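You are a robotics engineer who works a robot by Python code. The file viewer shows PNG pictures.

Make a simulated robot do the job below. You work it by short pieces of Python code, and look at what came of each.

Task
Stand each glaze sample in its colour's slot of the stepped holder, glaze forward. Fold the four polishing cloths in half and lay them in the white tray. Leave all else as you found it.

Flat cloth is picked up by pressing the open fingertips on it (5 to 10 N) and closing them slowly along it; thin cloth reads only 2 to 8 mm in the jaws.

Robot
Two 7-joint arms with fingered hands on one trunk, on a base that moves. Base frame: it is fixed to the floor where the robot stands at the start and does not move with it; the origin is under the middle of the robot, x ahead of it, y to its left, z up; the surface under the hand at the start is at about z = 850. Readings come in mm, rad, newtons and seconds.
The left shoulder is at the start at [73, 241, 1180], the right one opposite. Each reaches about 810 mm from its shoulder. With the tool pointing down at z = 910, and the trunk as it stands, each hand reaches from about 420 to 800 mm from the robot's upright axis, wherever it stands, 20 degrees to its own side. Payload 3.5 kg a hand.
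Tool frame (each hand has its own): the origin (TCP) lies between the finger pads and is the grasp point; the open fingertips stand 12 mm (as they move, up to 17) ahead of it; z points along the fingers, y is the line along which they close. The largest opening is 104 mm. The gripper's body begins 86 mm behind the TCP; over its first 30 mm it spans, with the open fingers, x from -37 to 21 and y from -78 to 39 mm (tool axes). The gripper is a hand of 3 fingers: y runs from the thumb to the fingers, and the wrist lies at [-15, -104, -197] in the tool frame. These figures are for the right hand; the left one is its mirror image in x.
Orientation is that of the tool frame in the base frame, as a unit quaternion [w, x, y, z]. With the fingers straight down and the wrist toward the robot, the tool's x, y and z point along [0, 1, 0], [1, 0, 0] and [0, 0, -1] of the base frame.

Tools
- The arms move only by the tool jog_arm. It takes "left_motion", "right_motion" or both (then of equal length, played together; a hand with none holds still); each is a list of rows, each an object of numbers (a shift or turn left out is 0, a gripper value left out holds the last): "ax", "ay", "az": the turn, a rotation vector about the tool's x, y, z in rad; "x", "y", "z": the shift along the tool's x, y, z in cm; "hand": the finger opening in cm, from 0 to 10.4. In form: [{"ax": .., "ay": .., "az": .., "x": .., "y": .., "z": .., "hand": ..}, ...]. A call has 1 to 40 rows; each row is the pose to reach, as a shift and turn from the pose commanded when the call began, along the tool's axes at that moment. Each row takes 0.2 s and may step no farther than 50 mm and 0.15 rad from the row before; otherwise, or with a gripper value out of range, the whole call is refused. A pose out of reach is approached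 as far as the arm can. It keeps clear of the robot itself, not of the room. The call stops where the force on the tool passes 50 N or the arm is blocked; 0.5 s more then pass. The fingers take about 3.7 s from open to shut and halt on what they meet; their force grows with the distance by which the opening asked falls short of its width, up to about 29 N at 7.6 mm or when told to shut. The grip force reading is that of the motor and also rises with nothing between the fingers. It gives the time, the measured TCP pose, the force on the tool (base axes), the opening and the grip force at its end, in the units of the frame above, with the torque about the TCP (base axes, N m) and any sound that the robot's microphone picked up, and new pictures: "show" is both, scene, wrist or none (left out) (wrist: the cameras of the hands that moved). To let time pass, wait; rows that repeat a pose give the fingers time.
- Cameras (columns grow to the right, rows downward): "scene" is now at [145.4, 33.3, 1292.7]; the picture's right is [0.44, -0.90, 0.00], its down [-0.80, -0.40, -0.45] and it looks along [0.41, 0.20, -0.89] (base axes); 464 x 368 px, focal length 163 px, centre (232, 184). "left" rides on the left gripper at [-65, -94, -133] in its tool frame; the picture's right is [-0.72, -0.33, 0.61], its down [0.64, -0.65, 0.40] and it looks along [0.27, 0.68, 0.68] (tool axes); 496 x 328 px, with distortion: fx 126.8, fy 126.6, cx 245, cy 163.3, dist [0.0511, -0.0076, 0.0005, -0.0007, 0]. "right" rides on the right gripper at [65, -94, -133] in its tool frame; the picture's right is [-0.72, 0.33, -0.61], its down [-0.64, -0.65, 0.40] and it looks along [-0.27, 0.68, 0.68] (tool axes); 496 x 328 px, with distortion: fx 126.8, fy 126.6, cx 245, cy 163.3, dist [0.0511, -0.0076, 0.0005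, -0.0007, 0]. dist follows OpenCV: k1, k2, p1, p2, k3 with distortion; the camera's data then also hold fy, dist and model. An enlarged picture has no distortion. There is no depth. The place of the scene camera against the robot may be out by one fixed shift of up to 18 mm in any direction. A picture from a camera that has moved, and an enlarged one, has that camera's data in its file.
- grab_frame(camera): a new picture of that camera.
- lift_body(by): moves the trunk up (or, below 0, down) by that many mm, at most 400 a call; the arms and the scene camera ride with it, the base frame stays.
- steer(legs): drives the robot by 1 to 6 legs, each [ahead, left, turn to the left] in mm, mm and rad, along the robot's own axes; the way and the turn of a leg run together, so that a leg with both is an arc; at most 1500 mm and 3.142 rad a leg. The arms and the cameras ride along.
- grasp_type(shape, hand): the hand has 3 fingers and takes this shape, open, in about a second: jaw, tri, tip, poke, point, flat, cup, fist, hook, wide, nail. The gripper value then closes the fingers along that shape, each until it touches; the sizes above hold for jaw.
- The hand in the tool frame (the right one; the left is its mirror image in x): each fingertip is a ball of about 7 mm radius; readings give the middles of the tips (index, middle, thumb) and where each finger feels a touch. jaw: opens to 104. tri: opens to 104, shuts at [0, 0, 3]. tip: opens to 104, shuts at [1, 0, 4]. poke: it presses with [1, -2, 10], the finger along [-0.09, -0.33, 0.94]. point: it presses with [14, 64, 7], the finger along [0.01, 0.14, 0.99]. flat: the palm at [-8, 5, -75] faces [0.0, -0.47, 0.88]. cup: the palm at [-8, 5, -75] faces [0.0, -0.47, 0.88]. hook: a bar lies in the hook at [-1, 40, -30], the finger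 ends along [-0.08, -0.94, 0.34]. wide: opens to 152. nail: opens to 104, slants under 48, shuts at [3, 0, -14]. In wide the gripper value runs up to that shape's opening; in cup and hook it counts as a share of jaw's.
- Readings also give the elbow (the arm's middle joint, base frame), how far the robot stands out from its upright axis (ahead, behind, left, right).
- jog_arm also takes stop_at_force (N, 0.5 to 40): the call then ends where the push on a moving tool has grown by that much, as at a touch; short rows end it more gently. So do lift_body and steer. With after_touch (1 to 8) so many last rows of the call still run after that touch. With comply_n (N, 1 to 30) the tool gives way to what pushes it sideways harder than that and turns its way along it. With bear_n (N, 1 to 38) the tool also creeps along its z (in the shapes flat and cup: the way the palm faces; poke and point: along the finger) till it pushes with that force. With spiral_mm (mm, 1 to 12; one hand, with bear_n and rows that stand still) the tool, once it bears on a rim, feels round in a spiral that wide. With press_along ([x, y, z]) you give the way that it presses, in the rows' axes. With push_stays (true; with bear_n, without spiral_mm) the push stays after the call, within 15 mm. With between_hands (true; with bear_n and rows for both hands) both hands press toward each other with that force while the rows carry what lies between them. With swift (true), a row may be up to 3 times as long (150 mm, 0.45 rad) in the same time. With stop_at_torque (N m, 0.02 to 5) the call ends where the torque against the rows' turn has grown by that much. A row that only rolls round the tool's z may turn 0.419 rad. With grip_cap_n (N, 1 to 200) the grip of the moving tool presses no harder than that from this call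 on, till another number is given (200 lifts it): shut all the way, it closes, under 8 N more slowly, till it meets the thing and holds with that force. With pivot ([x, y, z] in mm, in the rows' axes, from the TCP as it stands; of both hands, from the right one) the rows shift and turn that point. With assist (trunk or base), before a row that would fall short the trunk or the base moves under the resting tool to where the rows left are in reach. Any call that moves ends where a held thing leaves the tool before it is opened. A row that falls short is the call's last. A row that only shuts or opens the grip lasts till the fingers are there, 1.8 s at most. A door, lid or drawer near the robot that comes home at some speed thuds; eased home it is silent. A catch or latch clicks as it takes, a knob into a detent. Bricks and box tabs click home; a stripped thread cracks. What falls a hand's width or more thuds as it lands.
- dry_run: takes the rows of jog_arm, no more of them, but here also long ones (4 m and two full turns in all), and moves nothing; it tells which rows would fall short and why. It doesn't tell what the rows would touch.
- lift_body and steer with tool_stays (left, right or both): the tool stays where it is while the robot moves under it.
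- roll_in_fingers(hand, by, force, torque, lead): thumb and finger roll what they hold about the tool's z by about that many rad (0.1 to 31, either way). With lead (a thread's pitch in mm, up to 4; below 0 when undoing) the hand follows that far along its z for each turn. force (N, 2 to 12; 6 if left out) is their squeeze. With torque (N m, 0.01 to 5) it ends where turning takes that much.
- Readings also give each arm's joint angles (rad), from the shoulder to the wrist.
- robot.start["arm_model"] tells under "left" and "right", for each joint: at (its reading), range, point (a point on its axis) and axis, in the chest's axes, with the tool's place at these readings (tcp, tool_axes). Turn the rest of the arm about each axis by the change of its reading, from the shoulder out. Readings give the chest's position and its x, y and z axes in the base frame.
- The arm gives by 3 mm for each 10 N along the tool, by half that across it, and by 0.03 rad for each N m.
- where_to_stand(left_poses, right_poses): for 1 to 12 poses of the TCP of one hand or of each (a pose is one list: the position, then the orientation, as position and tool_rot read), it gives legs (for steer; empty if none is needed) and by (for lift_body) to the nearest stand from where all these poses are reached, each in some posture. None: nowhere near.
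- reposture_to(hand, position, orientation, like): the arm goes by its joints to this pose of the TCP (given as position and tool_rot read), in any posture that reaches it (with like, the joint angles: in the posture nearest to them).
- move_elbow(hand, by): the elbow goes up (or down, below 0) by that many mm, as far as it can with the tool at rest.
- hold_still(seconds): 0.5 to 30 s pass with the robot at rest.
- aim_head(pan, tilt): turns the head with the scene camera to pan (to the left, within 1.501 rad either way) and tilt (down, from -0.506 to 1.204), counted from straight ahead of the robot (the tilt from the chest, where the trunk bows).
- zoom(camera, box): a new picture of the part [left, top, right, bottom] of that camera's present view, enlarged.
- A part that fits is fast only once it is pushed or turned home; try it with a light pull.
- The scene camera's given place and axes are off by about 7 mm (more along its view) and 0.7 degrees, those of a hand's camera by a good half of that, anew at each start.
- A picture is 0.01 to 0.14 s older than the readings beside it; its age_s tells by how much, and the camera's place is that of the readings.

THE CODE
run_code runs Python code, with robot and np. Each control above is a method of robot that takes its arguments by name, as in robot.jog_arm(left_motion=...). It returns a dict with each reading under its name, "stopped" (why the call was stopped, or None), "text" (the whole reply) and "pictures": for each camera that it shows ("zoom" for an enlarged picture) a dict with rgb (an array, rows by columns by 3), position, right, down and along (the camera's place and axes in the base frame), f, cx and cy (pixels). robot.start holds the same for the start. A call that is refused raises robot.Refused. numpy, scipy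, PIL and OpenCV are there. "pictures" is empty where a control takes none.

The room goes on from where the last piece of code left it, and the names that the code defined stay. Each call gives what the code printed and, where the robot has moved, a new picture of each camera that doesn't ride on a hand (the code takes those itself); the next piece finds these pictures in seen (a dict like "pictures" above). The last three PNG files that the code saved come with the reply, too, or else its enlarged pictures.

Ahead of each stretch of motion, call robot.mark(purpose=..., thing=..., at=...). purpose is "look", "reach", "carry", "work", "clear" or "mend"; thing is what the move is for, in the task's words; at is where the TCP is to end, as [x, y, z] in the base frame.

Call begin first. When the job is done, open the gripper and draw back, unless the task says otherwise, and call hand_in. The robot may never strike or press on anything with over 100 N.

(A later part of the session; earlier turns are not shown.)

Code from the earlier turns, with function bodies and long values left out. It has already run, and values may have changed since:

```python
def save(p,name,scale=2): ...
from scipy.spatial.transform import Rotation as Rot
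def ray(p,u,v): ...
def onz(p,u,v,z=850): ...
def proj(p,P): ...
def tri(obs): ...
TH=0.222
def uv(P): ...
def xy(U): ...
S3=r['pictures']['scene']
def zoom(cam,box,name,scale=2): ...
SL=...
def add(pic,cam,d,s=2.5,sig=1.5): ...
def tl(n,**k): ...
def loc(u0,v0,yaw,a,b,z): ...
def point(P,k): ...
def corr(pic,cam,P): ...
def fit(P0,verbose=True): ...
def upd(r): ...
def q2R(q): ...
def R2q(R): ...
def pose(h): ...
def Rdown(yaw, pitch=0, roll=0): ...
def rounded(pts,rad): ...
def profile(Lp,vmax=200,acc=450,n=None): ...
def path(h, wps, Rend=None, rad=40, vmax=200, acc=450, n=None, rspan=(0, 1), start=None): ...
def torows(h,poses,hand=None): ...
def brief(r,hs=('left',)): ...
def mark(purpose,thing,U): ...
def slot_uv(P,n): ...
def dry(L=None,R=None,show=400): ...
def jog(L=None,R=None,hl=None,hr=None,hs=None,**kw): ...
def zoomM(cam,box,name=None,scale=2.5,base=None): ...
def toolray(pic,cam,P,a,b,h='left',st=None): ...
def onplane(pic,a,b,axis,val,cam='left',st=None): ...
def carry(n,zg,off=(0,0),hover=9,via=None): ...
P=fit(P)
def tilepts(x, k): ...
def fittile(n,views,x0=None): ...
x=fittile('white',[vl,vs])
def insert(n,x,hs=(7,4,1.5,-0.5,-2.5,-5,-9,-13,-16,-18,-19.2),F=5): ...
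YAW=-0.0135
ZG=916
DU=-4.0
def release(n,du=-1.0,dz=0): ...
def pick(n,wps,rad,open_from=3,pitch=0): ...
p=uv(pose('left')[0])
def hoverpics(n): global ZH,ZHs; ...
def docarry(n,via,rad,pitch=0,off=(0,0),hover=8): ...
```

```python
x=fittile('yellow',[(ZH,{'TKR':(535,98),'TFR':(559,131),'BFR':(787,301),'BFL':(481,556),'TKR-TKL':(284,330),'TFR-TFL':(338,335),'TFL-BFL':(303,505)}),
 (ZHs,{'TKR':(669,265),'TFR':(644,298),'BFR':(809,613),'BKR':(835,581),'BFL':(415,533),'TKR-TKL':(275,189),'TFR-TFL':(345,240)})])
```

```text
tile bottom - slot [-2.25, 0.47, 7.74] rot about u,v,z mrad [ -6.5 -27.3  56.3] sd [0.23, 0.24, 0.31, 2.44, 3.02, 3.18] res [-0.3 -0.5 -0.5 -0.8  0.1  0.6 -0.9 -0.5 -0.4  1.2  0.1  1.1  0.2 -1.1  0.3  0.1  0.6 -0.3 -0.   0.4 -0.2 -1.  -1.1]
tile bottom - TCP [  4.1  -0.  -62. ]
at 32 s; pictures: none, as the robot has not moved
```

```python
def insert(n,x,hs=(5.5,3,1,-1,-3,-6,-10,-14,-16.5,-18),F=5,tilt=-0.05):
    s=slot_uv(P,n);p0,R0_=pose('left')
    Rb=Rot.from_rotvec([0,0,TH+P['hyaw']]);dR=Rb*Rot.from_rotvec([0,tilt,0])*Rot.from_rotvec(-np.array(x[3:6])/1000)*Rb.inv()
    b=xy(x[:3]);ps=[]
    for i,h in enumerate(hs):
        f=min(1,(i+1)/2);R=Rot.from_rotvec(dR.as_rotvec()*f)
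        bt=xy([s[0]+tilt*min(h+8,8)*(1 if h<-8 else 0),s[1],s[2]+h]);bt[:2]=b[:2]+(bt[:2]-b[:2])*f
        ps.append((bt+R.apply(p0-b),R*R0_))
    mark('carry',n+' glaze sample',uv(ps[-1][0]))
    r=jog(ps,stop_at_force=F)
    short=uv(pose('left')[0])-uv(ps[-1][0]);print('target',uv(ps[-1][0]),'short by',short)
    return r,short
r,short=insert('yellow',x)
hoverpics('yellow')
```

```text
t 34.0 stopped: stopped in row 9 (left hand): the force on the tool changed by as much as was asked; the commanded pose now lies on the row's line, as far along as the tool got
  left uvz [167.5 652.2 928.8] rot(mrad) [-74.7   5.9  70.4] F [0.6 1.  2.8] M [-113.   46.    0.] gap 1.1 grip 20.4 elbow [-194.2  765.5 1218. ]
   ['left_touch: [[-7.8, 2.9, 4.5], [9.3, 2.9, 4.5], [-0.8, -5.6, 3.3]]', "left joints allow a turn about the tool's z of: [0.175, -2.443]", "stopped in row 9 (left hand): the force on the tool changed by as much as was asked; the commanded pose now lies on the row's line, as far along as the tool got"]
target [167.7 652.1 917.5] short by [-0.1  0.1 11.3]
left {'orange,BL': (862, 170), 'yellow,BL': (446, 519), 'yellow,BR': (756, 259), 'white,BL': (108, 802), 'white,BR': (360, 590), 'pink,BL': (188, 204), 'red,BR': (114, 278)}
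scene {'orange,BL': (989, 649), 'yellow,BL': (488, 514), 'yellow,BR': (868, 616), 'white,BL': (22, 389), 'white,BR': (376, 484), 'purple,BL': (1129, 185), 'pink,BL': (633, 69), 'pink,BR': (1010, 157), 'red,BR': (522, 44)}
at 34 s; pictures: scene, z1.png, z2.png
```

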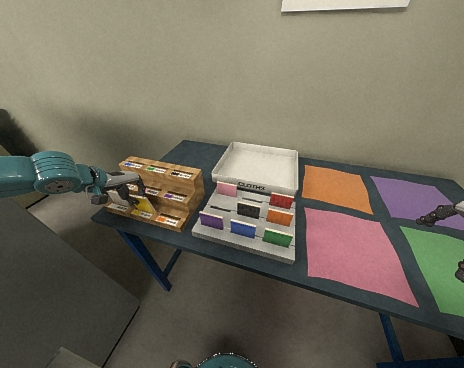

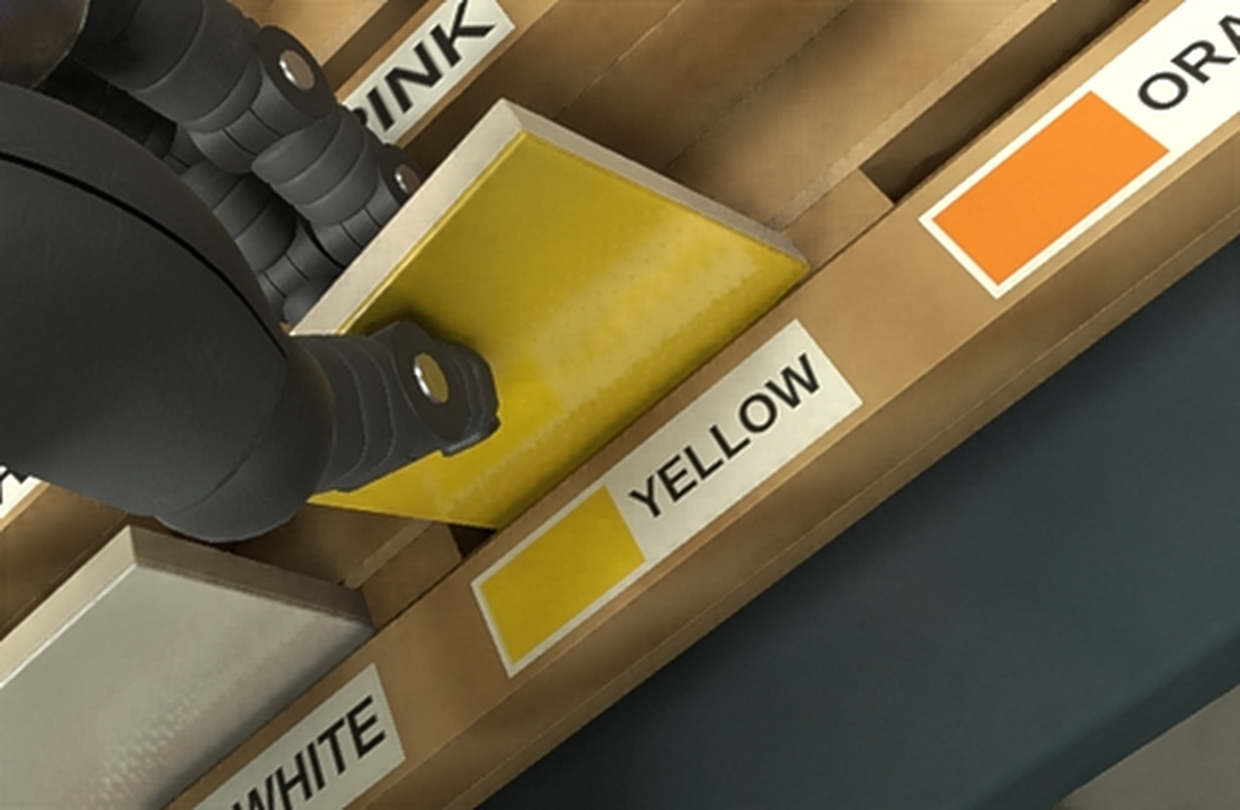

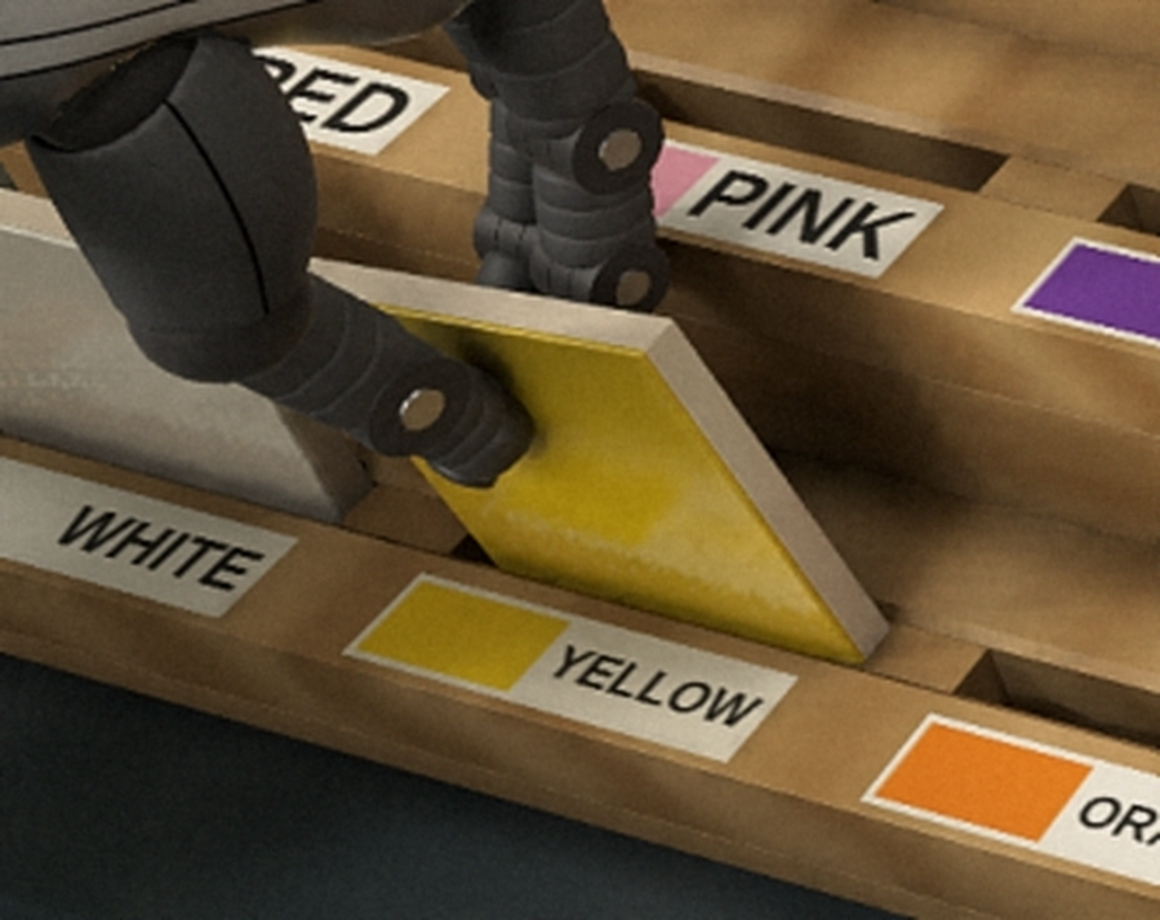

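```python
s=slot_uv(P,'yellow')
def fittile2(n,views,x0):
    return fittile(n,views,np.array(x0,float))
x=fittile2('yellow',[(ZH,{'TKR':(502,98),'TFR':(526,132),'BFR':(811,267),'TKR-TKL':(291,331),'TFR-TFL':(342,335),'TFL-BFL':(308,501),'BFL-TFL':(497,528)}),
 (ZHs,{'TKR':(668,318),'TFR':(644,352),'BFR':(863,665),'BKR':(890,629),'TKR-TKL':(315,257),'TFR-TFL':(378,303),'TFL-BFL':(497,567)})],[s[0],s[1]-7,s[2]-6,-120,-50,0])
for k in ('BFR','BFL','BKR','BKL'): print(k,uv(tilepts(x,k))-s)
print(P['sl']/2)
```

```text
tile bottom - slot [-0.36, -8.03, -5.26] rot about u,v,z mrad [-136.5  -53.1  -22.8] sd [0.24, 0.26, 0.31, 3.38, 3.51, 3.1] res [ 0.6 -0.1 -0.2 -0.   0.9  0.8 -0.9  1.2  0.5 -0.9  2.1 -0.2 -1.7 -0.4 -0.2 -1.3 -0.2 -0.   0.1 -1.1 -1.3]
tile bottom - TCP [  4.8  -8.  -60.5]
BFR [ -5.4 -44.9  -0.4]
BFL [ -2.4  29.  -10.5]
BKR [  1.7 -45.1  -0. ]
BKL [  4.6  28.8 -10.1]
38.33581677466855
at 34 s; pictures: none, as the robot has not moved
```

```python
def tilepath(n,x,seq):
    # seq: (du,dv,dz,roll mrad,tilt mrad, share of yaw correction)
    s=slot_uv(P,n);p0,R0_=pose('left');Rb=Rot.from_rotvec([0,0,TH+P['hyaw']]);b=xy(x[:3]);ps=[]
    for du,dv,dz,ro,ti,f in seq:
        R=Rb*Rot.from_rotvec(np.array([ro,ti,x[5]*(1-f)])/1000)*Rot.from_rotvec(-np.array(x[3:6])/1000)*Rb.inv()
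        ps.append((xy(s+[du,dv,dz])+R.apply(p0-b),R*R0_))
    return ps
seq=[(-.2,-5.5,-4.3,-120,-50,.4),(0,-2.5,-3.8,-100,-50,.8),(0,0,-3.5,-85,-50,1),(0,.6,-4,-70,-50,1),(0,.7,-5,-50,-50,1),(0,.6,-7,-30,-50,1),(0.1,.4,-10,-10,-50,1),(.3,.3,-13.5,0,-50,1),(.4,.3,-16.5,0,-50,1),(.5,.3,-18,0,-50,1)]
ps=tilepath('yellow',x,seq)
mark('mend','yellow glaze sample',uv(ps[-1][0]))
r=jog(ps,stop_at_force=6)
print('short',uv(pose('left')[0])-uv(ps[-1][0]))
hoverpics('yellow')
```

```text
t 36.3 stopped: None
  left uvz [168.  651.5 917. ] rot(mrad) [-62.9 142.6  48.5] F [0.2 0.6 2. ] M [-67. -26.   0.] gap 1.9 grip 19.7 elbow [-184.5  767.5 1193. ]
   ['left_touch: [[-8.8, 3.9, 3.9], [6.0, 2.1, 4.5], [-2.0, -6.0, 2.9]]', "left joints allow a turn about the tool's z of: [3.491, -1.222]"]
short [-0.4 -0.7  0.4]
left {'orange,BL': (843, 101), 'yellow,BL': (443, 486), 'yellow,BR': (737, 203), 'white,BL': (150, 769), 'white,BR': (367, 560), 'pink,BL': (163, 185), 'red,BR': (101, 263)}
scene {'orange,BL': (990, 649), 'yellow,BL': (489, 514), 'yellow,BR': (869, 616), 'white,BL': (23, 388), 'white,BR': (377, 484), 'purple,BL': (1130, 184), 'pink,BL': (634, 69), 'pink,BR': (1010, 157), 'red,BR': (523, 43)}
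at 36 s; pictures: scene, z1.png, z2.png
```

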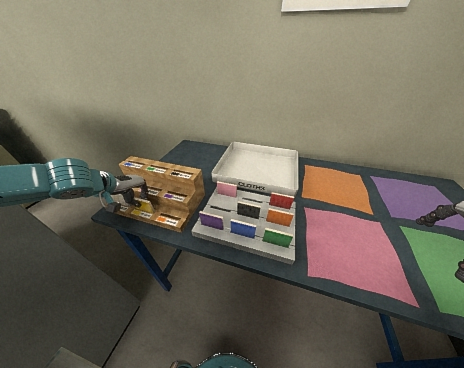

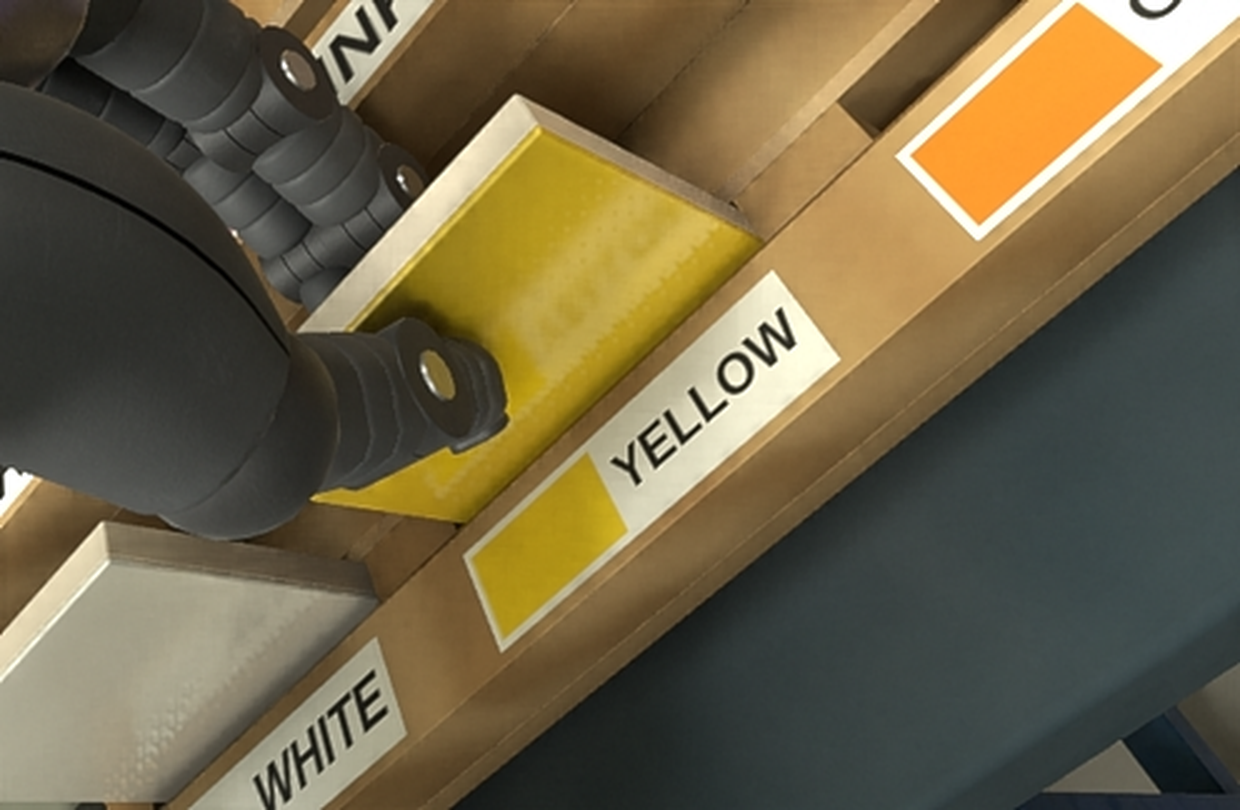

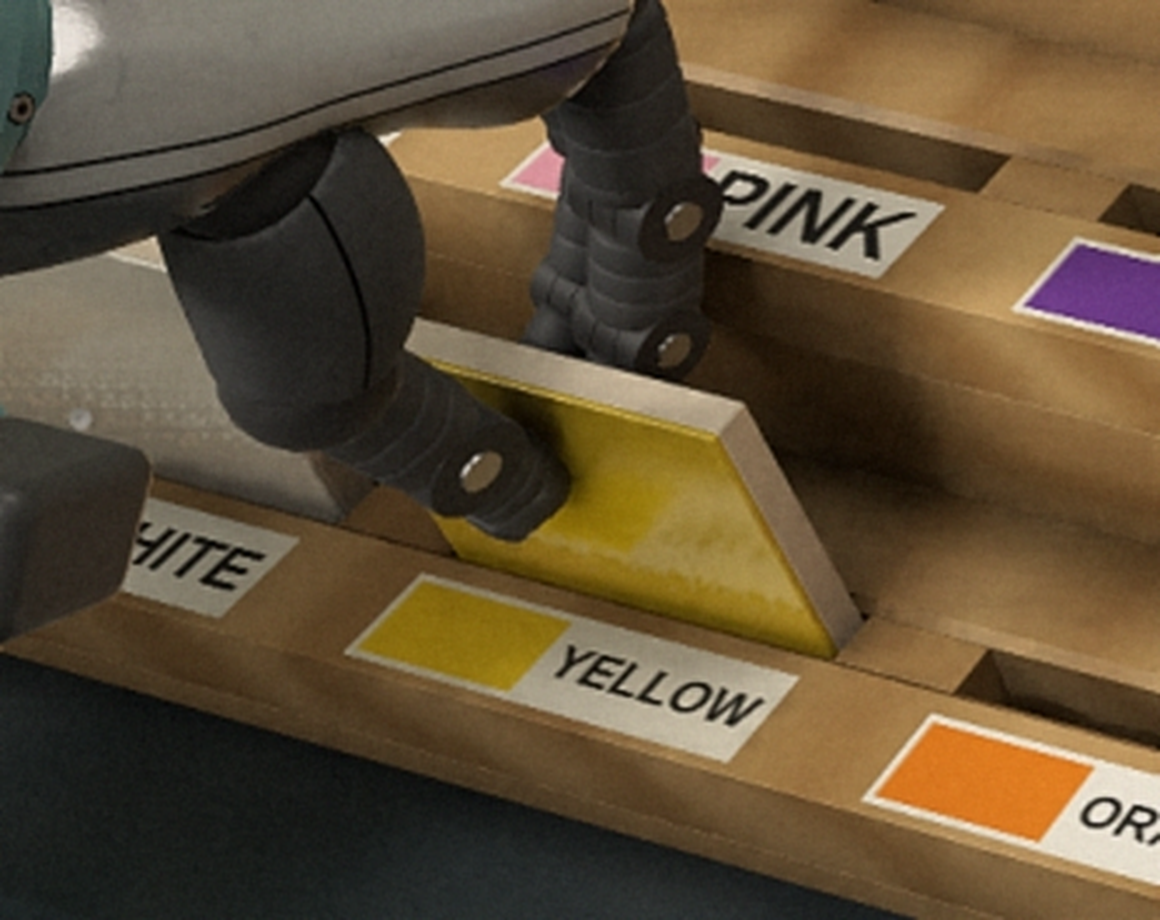

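```python
DU=-3.0
def pick(n,wps,rad,open_from=3,pitch=0):
    t=[P['tu_'+n]+DU,P['tv_'+n],ZG]
    Lp=path('left',wps+[[t[0],t[1],975],t],Rdown(YAW,pitch),rad=rad,vmax=210,acc=320,rspan=(0.1,0.7))
    m=len(Lp);hl=[13]*open_from+[26]*(m-open_from-2)+[24,20]
    Lp+=[Lp[-1]]*2;hl+=[0,0]
    d=robot.dry_run(left_motion=torows('left',Lp))
    if 'every row is in reach' not in d['text']: print(d['text']);raise RuntimeError('reach')
    mark('reach',n+' glaze sample',t)
    return jog(Lp,hl=hl,grip_cap_n=200)
release('yellow',du=-1.5,dz=0)
p=uv(pose('left')[0])
r=pick('orange',[[p[0]-3,p[1],975],[185,470,980]],rad=[22,70,25])
Z8=zoomM('left',[195,130,345,255],'z1.png')
```

```text
t 37.2 stopped: None
  left uvz [166.4 651.2 915.4] rot(mrad) [-61.7 144.2  48.5] F [-0.7  0.8  1.2] M [-29.   7.  20.] gap 7.2 grip 0.0 elbow [-185.7  766.7 1194. ]
   ['left_touch: [-, [2.4, 31.7, -8.6], -]', "left joints allow a turn about the tool's z of: [3.491, -1.222]"]
t 42.5 stopped: None
  left uvz [245.3 201.3 916.4] rot(mrad) [-2.8 -0.3 16.6] F [ 1.5 -0.1  0.2] M [ -1. 133.   0.] gap 1.9 grip 29.5 elbow [  69.7  481.5 1051. ]
   ['left_mean force: [0.88, 0.09, 0.12]', 'left_touch: [[-4.8, 4.3, 3.3], [10.6, 4.1, 4.0], [0.5, -3.4, 3.4]]', 'right_mean force: [0.01, 0.34, -0.24]', "left joints allow a turn about the tool's z of: [2.443, -1.396]"]
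at 43 s; pictures: scene, z1.png
```

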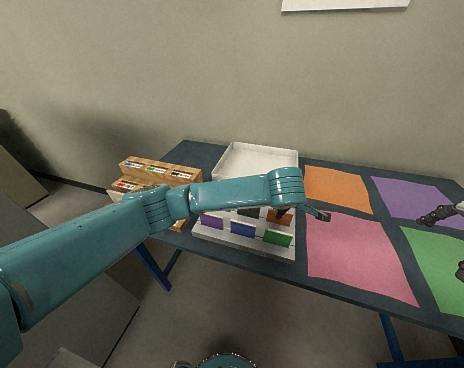

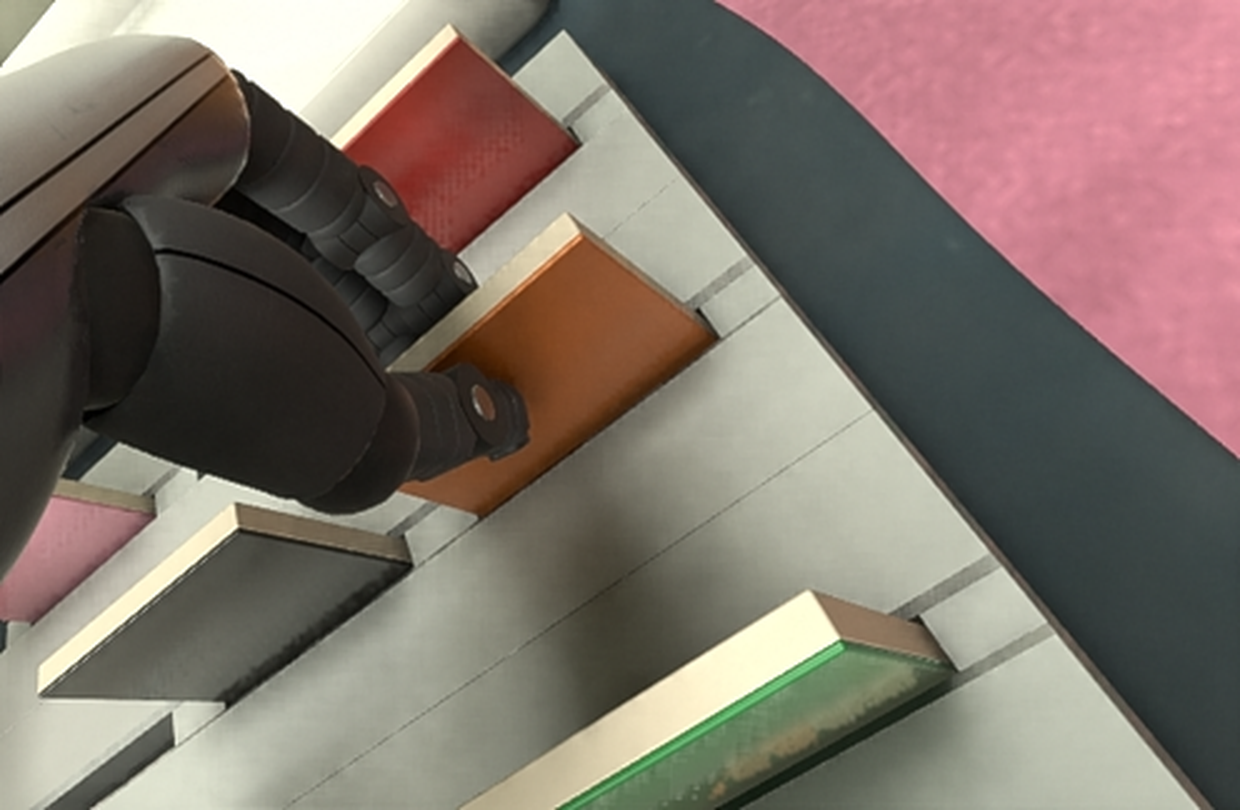

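```python
def release(n,du=-1.0,dz=0):
    p,R=pose('left');q=p+xy([du,0,dz])
    mark('clear',n+' glaze sample',uv(q)+[0,0,45])
    return jog([(q,R)]*3,hl=13)
r=docarry('orange',(1015,[[176,450,1005]],975),[25,50,25],pitch=-0.07,off=(-5.5,-0.5),hover=8)
```

```text
t 46.1 stopped: None
  left uvz [165.  552.1 943.5] rot(mrad) [-67.2   2.5  12.2] F [0.1 0.4 0.3] M [-29.  99. -30.] gap 1.9 grip 29.4 elbow [-151.9  762.2 1159. ]
   ['left_touch: [[-6.2, 5.6, 3.9], [10.7, 3.9, 3.8], [-0.3, -3.2, 3.3]]', "left joints allow a turn about the tool's z of: [3.84, -1.92]"]
left {'orange,BL': (483, 517), 'orange,BR': (794, 289), 'yellow,BL': (152, 761), 'yellow,BR': (399, 579), 'purple,BL': (247, 207), 'pink,BR': (173, 273)}
scene {'orange,BL': (446, 524), 'orange,BR': (857, 634), 'yellow,BR': (325, 491), 'purple,BL': (585, 59), 'purple,BR': (991, 154), 'pink,BR': (466, 31)}
at 46 s; pictures: scene, z1.png, z2.png
```

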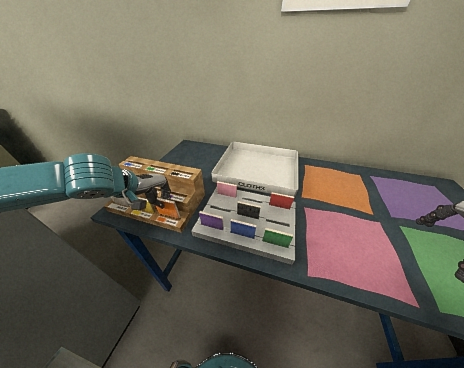

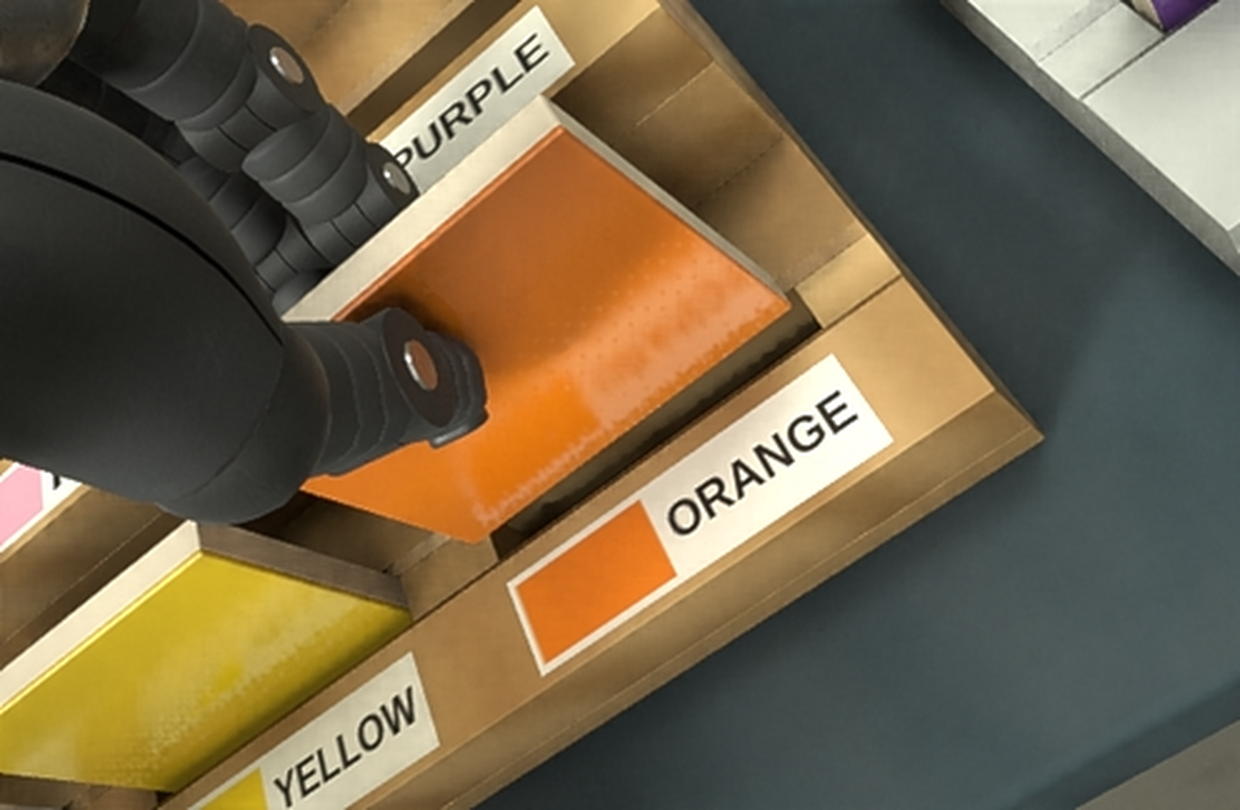

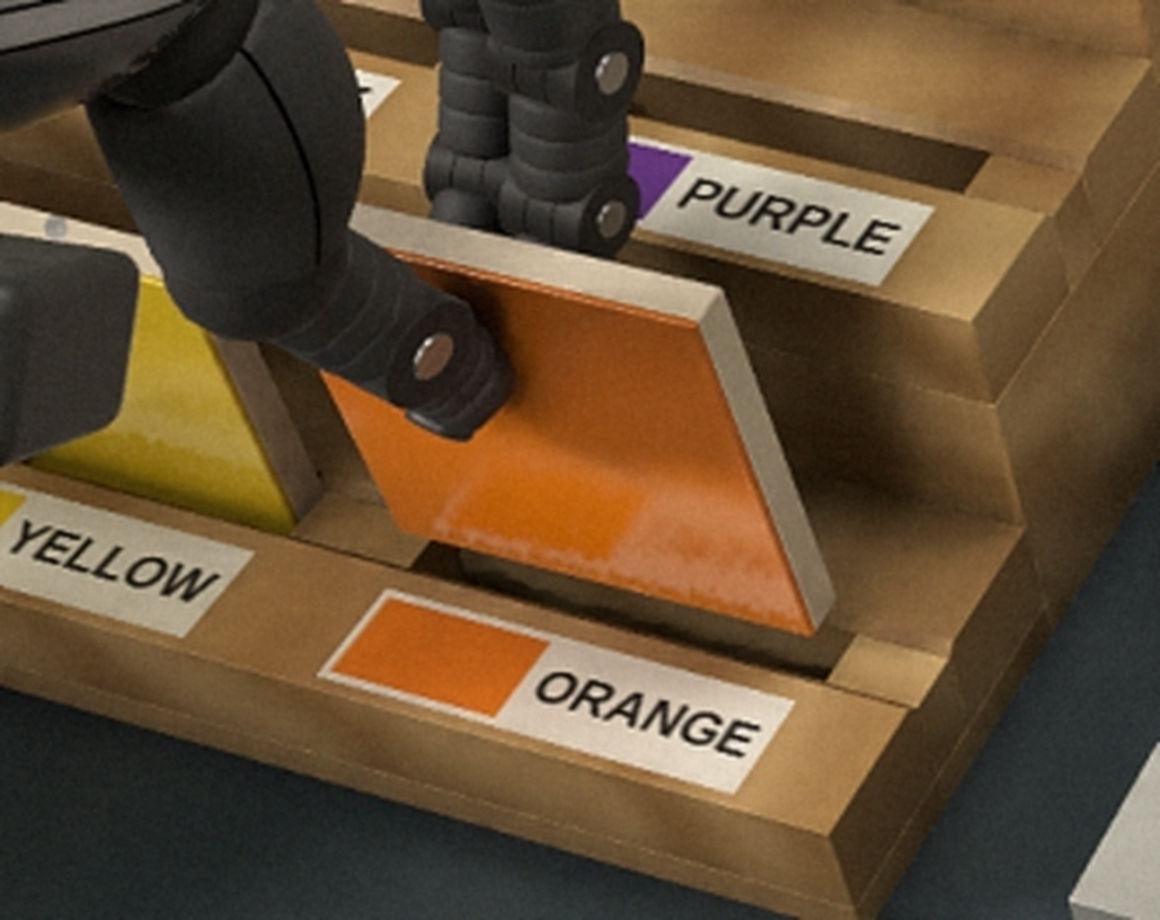

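```python
x=fittile('orange',[(ZH,{'TKR':(543,95),'TFR':(566,128),'BFR':(791,306),'BFL':(479,546),'TKR-TKL':(283,318),'TFR-TFL':(336,320),'TFL-BFL':(301,489)}),
 (ZHs,{'TKR':(722,290),'TFR':(699,325),'BFR':(815,636),'BKR':(836,598),'BFL':(403,532),'TKR-TKL':(356,205),'TFR-TFL':(396,254),'TFL-BFL':(324,375)})])
def insert(n,x,tilt=-55,F=6):
    s=slot_uv(P,n);e=x[:3]-s
    seq=[(e[0]*.4,e[1]*.4-0.7,5.5,x[3]*.4-25,(x[4]*.4+tilt*.6),.6),(0,-1.0,3,-45,tilt,1),(0,-1.0,0.8,-45,tilt,1),(0,-0.9,-1.0,-45,tilt,1),(0,-0.3,-1.9,-45,tilt,1),(0,0.6,-2.6,-42,tilt,1),(0,0.8,-3.8,-35,tilt,1),(0,0.7,-6,-22,tilt,1),(0.1,.5,-9.5,-8,tilt,1),(.3,.3,-13.5,0,tilt,1),(.4,.3,-16.3,0,tilt,1),(.5,.3,-17.7,0,tilt,1)]
    ps=tilepath(n,x,seq)
    mark('carry',n+' glaze sample',uv(ps[-1][0]))
    r=jog(ps,stop_at_force=F)
    short=uv(pose('left')[0])-uv(ps[-1][0]);print('short',short)
    return r,short
if np.abs(x[:2]-slot_uv(P,'orange')[:2]).max()<3.5:
    r,short=insert('orange',x);hoverpics('orange')
```

```text
tile bottom - slot [-0.41, -0.43, 7.62] rot about u,v,z mrad [  1.  -35.   17.7] sd [0.27, 0.26, 0.4, 2.4, 3.05, 3.09] res [-0.2 -0.5 -0.8 -0.3  0.8  0.  -1.3 -0.6 -1.  -1.2 -0.   0.9 -0.6 -0.6  0.  -0.1 -0.2  0.6  0.9 -0.5 -0.3  0.5 -0.3 -0. ]
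tile bottom - TCP [  5.9  -0.4 -62.3]
t 48.8 stopped: None
  left uvz [164.3 552.4 918.4] rot(mrad) [-91.3   1.2  31.9] F [ 0.4 -0.5 -0.3] M [51. 91. 40.] gap 1.9 grip 29.2 elbow [-154.8  762.8 1155. ]
   ['left_touch: [[-5.3, 5.0, 4.1], [11.5, 3.9, 4.2], [-0.3, -2.3, 2.9]]', "left joints allow a turn about the tool's z of: [3.84, -1.92]"]
short [-0.4 -0.6  0.3]
left {'orange,BL': (407, 492), 'orange,BR': (732, 237), 'yellow,BL': (62, 764), 'yellow,BR': (319, 561), 'purple,BL': (160, 164), 'pink,BR': (84, 237)}
scene {'orange,BL': (445, 524), 'orange,BR': (856, 635), 'yellow,BR': (324, 491), 'purple,BL': (585, 60), 'purple,BR': (991, 154), 'pink,BR': (465, 32)}
at 49 s; pictures: scene, z1.png, z2.png
```

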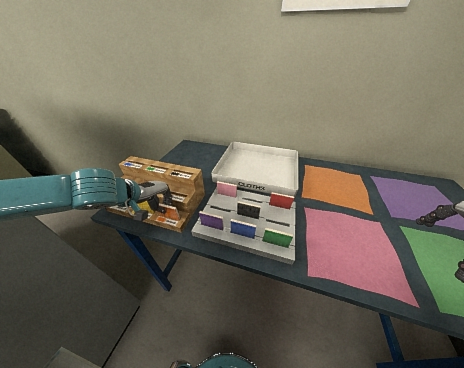

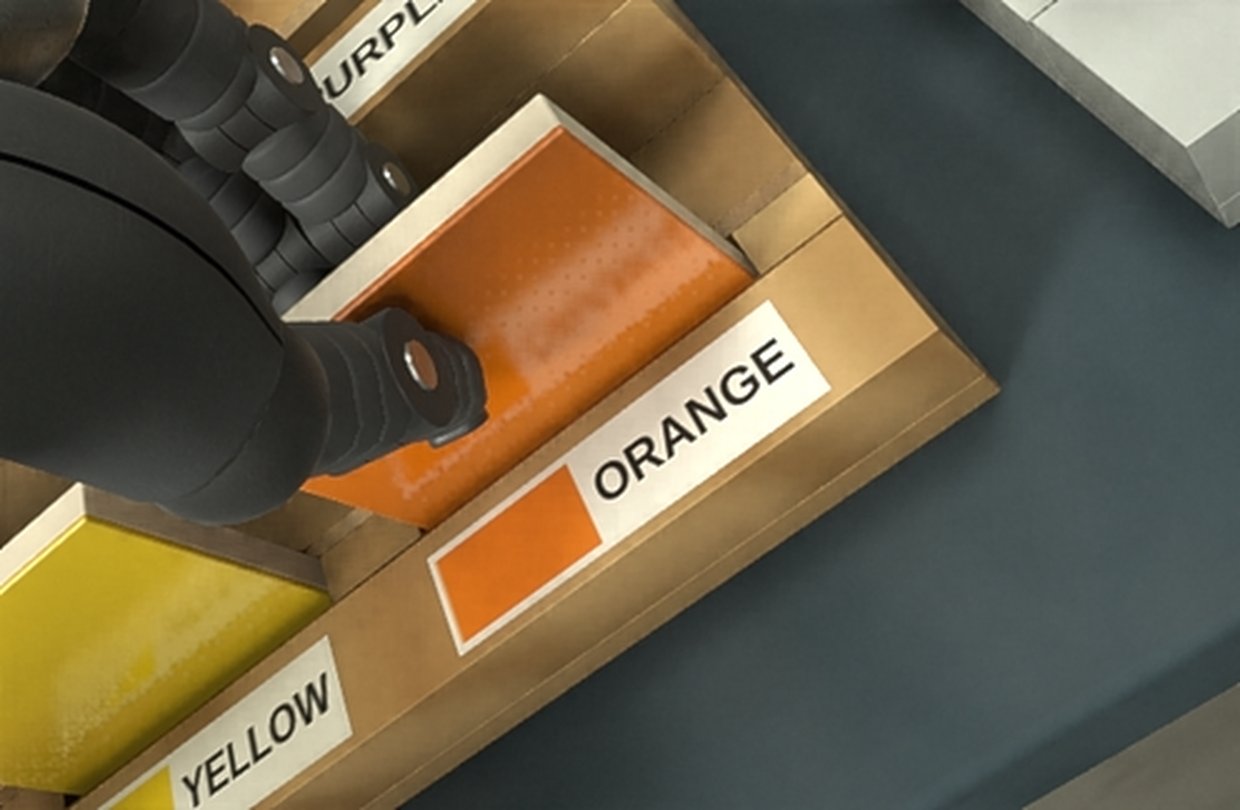

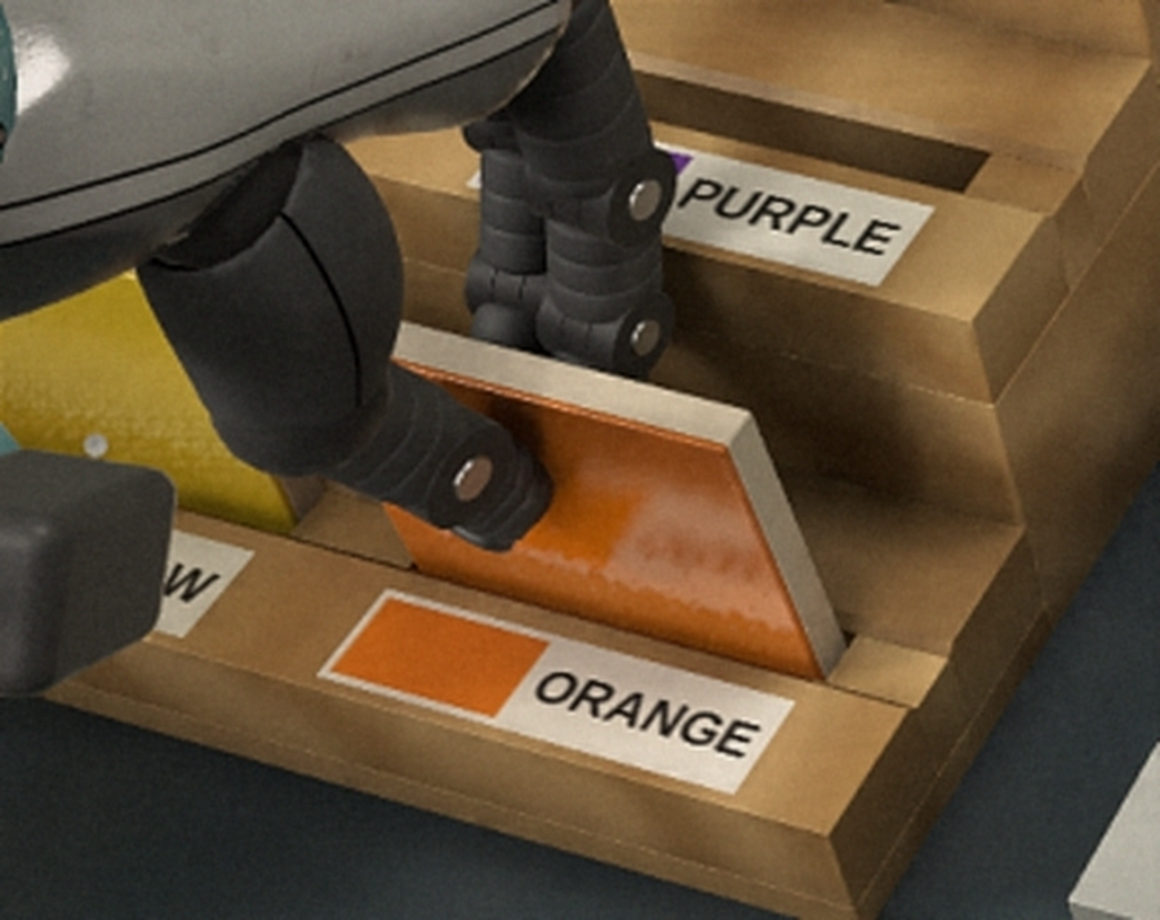

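```python
release('orange',du=-1.0,dz=0)
p=uv(pose('left')[0])
r=pick('red',[[p[0]-3,p[1],975],[185,470,980]],rad=[22,50,25])
if 0.5<r['left_finger_gap']<6 and r['stopped'] is None:
    r=docarry('red',(1015,[[226,450,1018]],1020),[25,70,22],pitch=-0.08,off=(-6,-0.5),hover=8)
```

```text
t 49.9 stopped: None
  left uvz [163.7 552.4 918.5] rot(mrad) [-91.3   1.2  31.9] F [-0.8 -0.3  0.6] M [ 56. 110.  60.] gap 13.3 grip 0.0 elbow [-154.8  762.8 1155. ]
   ['left_mean force: [0.08, -0.54, 0.0]', 'left_touch: [-, [11.6, 35.8, -5.8], -]', 'right_mean force: [-0.19, 0.03, 0.39]', "left joints allow a turn about the tool's z of: [3.84, -1.92]"]
t 54.9 stopped: None
  left uvz [321.9 200.2 916.6] rot(mrad) [ 0.6 -5.6 11. ] F [1.  0.4 1. ] M [ -6. 155. -40.] gap 1.5 grip 29.1 elbow [  83.8  461.9 1088. ]
   ['left_mean force: [0.56, 0.27, 0.89]', 'left_touch: [[-6.1, 3.7, 2.3], [11.4, 2.9, 3.8], [0.6, -5.2, 3.0]]', 'right_mean force: [0.05, 0.38, 0.06]', "left joints allow a turn about the tool's z of: [1.571, -0.873]"]
t 59.5 stopped: None
  left uvz [229.5 751.2 995.2] rot(mrad) [-79.    6.8  12.2] F [-0.3 -0.9 -0.6] M [110. -14.  80.] gap 1.1 grip 29.3 elbow [-169.5  766.1 1177. ]
   ['left_touch: [[-6.1, 3.5, 2.7], [12.1, 2.1, 3.9], [0.6, -5.3, 3.2]]', "left joints allow a turn about the tool's z of: [1.571, -2.967]"]
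left {'white,BR': (1116, 668), 'pink,BL': (908, 218), 'red,BL': (491, 524), 'red,BR': (800, 296), 'blue,BL': (255, 213)}
scene {'pink,BL': (970, 658), 'red,BL': (510, 551), 'red,BR': (859, 632), 'green,BL': (1109, 232), 'blue,BL': (653, 141), 'blue,BR': (999, 210)}
at 59 s; pictures: scene, z1.png, z2.png
```

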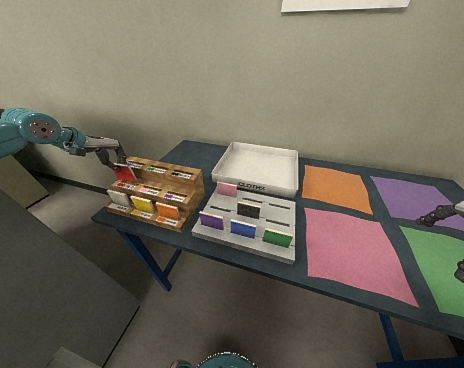

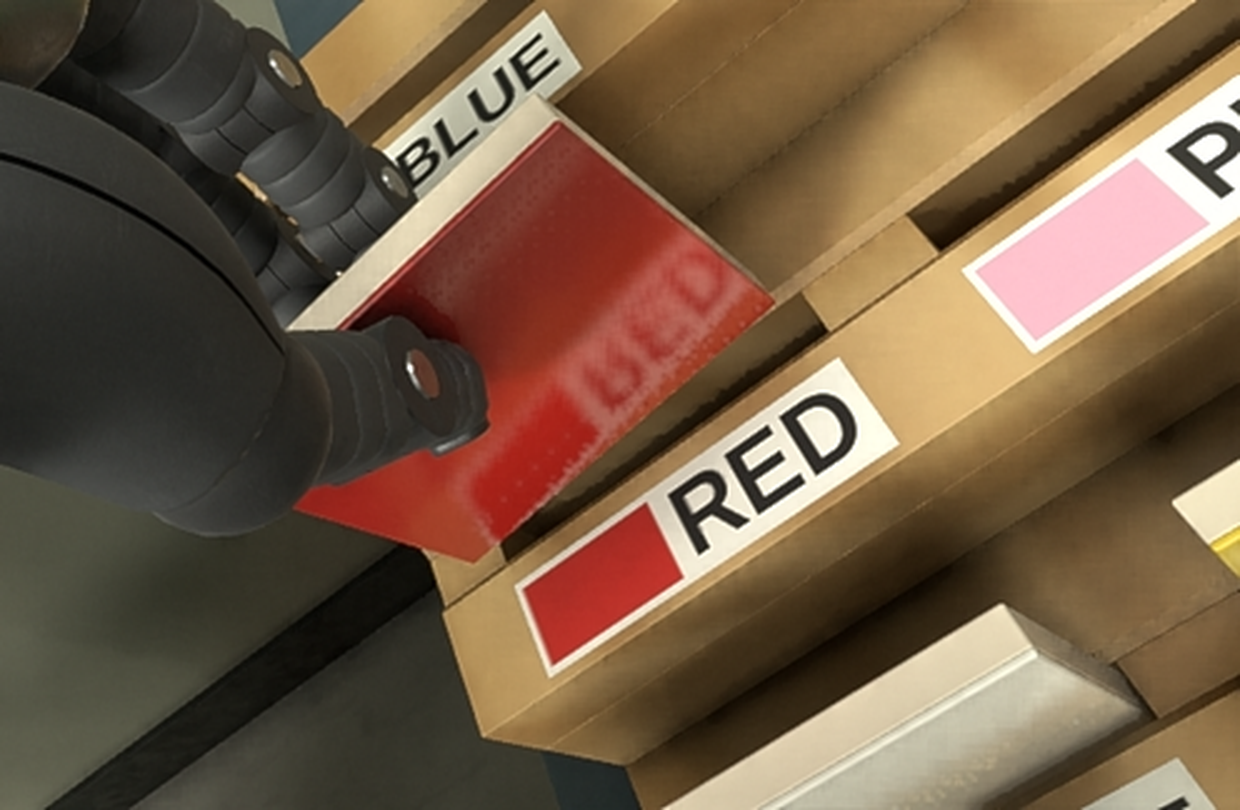

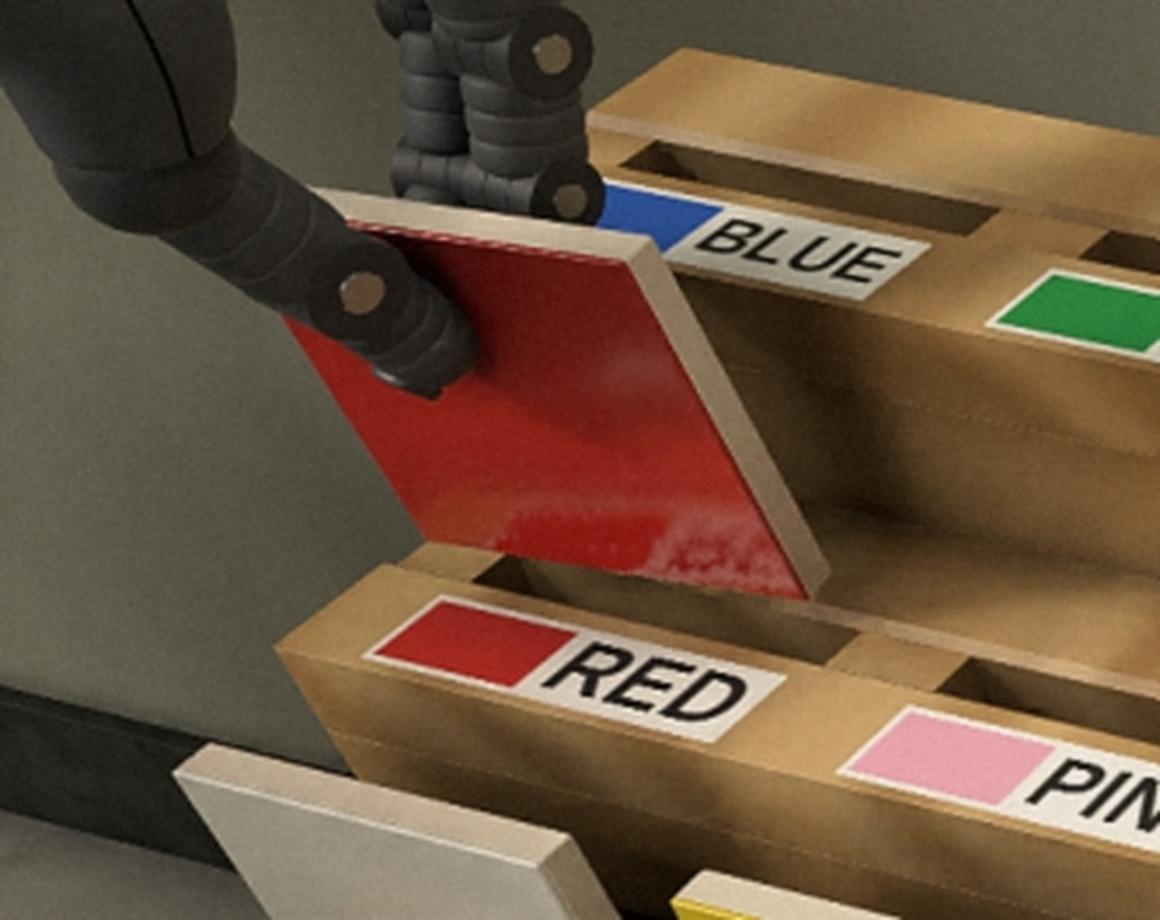

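```python
def reg(z,refs):
    # shift the picture's centre so that slot corners land where they are seen
    c=corr(z,z['cam'],P);d=np.mean([np.array(v)/2.5-proj(c,point(P,'S:'+k))[0] for k,v in refs.items()],0)
    q=dict(z);q['cx']=z['cx']+d[0];q['cy']=z['cy']+d[1];print('shift px',d*2.5);return q
def place(n,lrefs,lpts,srefs,spts,tilt=-55):
    global x
    x=fittile(n,[(reg(ZH,lrefs),lpts),(reg(ZHs,srefs),spts)])
    e=x[:3]-slot_uv(P,n)
    if np.abs(e[:2]).max()<4 and 5<e[2]<13 and np.abs(x[3:]).max()<140:
        r,short=insert(n,x,tilt);hoverpics(n);return r,short
    print('NOT MOVED')
place('red',{'pink,BL':(908,213),'red,BR':(803,292)},{'TKR':(536,92),'TFR':(561,123),'BFR':(775,301),'BFL':(474,564),'TKR-TKL':(285,330),'TFR-TFL':(338,330),'TFL-BFL':(296,508)},
 {'pink,BL':(970,657),'red,BR':(858,630),'blue,BL':(654,141),'blue,BR':(999,209)},{'TKR':(650,239),'TFR':(627,264),'BFR':(808,601),'BKR':(831,573),'BFL':(427,540),'TKR-TKL':(315,188),'TFR-TFL':(348,222),'TFL-BFL':(287,320)});
```

```text
shift px [ 1.4 -4.7]
shift px [-0.2 -1.1]
tile bottom - slot [0.52, 2.57, 8.41] rot about u,v,z mrad [ 27.5 -57.3 102.1] sd [0.22, 0.23, 0.23, 2.49, 3.23, 3.28] res [-0.1  0.2 -0.3 -0.2  0.1  0.3 -0.1 -0.8 -0.7 -0.9 -0.8  1.5 -0.9 -1.1 -0.1 -0.5 -0.1  0.1  0.3 -0.3 -0.2  0.2 -0.4  0.3]
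tile bottom - TCP [  6.9   3.  -63.2]
t 62.3 stopped: None
  left uvz [229.8 751.  968.4] rot(mrad) [-73.5 -31.  115.7] F [0.5 0.2 0. ] M [-17.  14.  10.] gap 0.8 grip 29.2 elbow [-165.6  765.2 1171. ]
   ['left_touch: [[-5.9, 4.7, 4.2], [12.4, 2.2, 3.1], [1.1, -4.7, 2.6]]', "left joints allow a turn about the tool's z of: [1.396, -2.967]"]
short [ 0.3 -0.2 -0.8]
left {'yellow,BL': (1185, 519), 'white,BR': (1064, 610), 'pink,BL': (815, 146), 'red,BL': (397, 515), 'red,BR': (711, 238), 'blue,BL': (131, 195)}
scene {'pink,BL': (970, 658), 'red,BL': (509, 550), 'red,BR': (859, 632), 'green,BL': (1109, 231), 'blue,BL': (652, 141), 'blue,BR': (999, 210)}
at 62 s; pictures: scene, z1.png, z2.png
```

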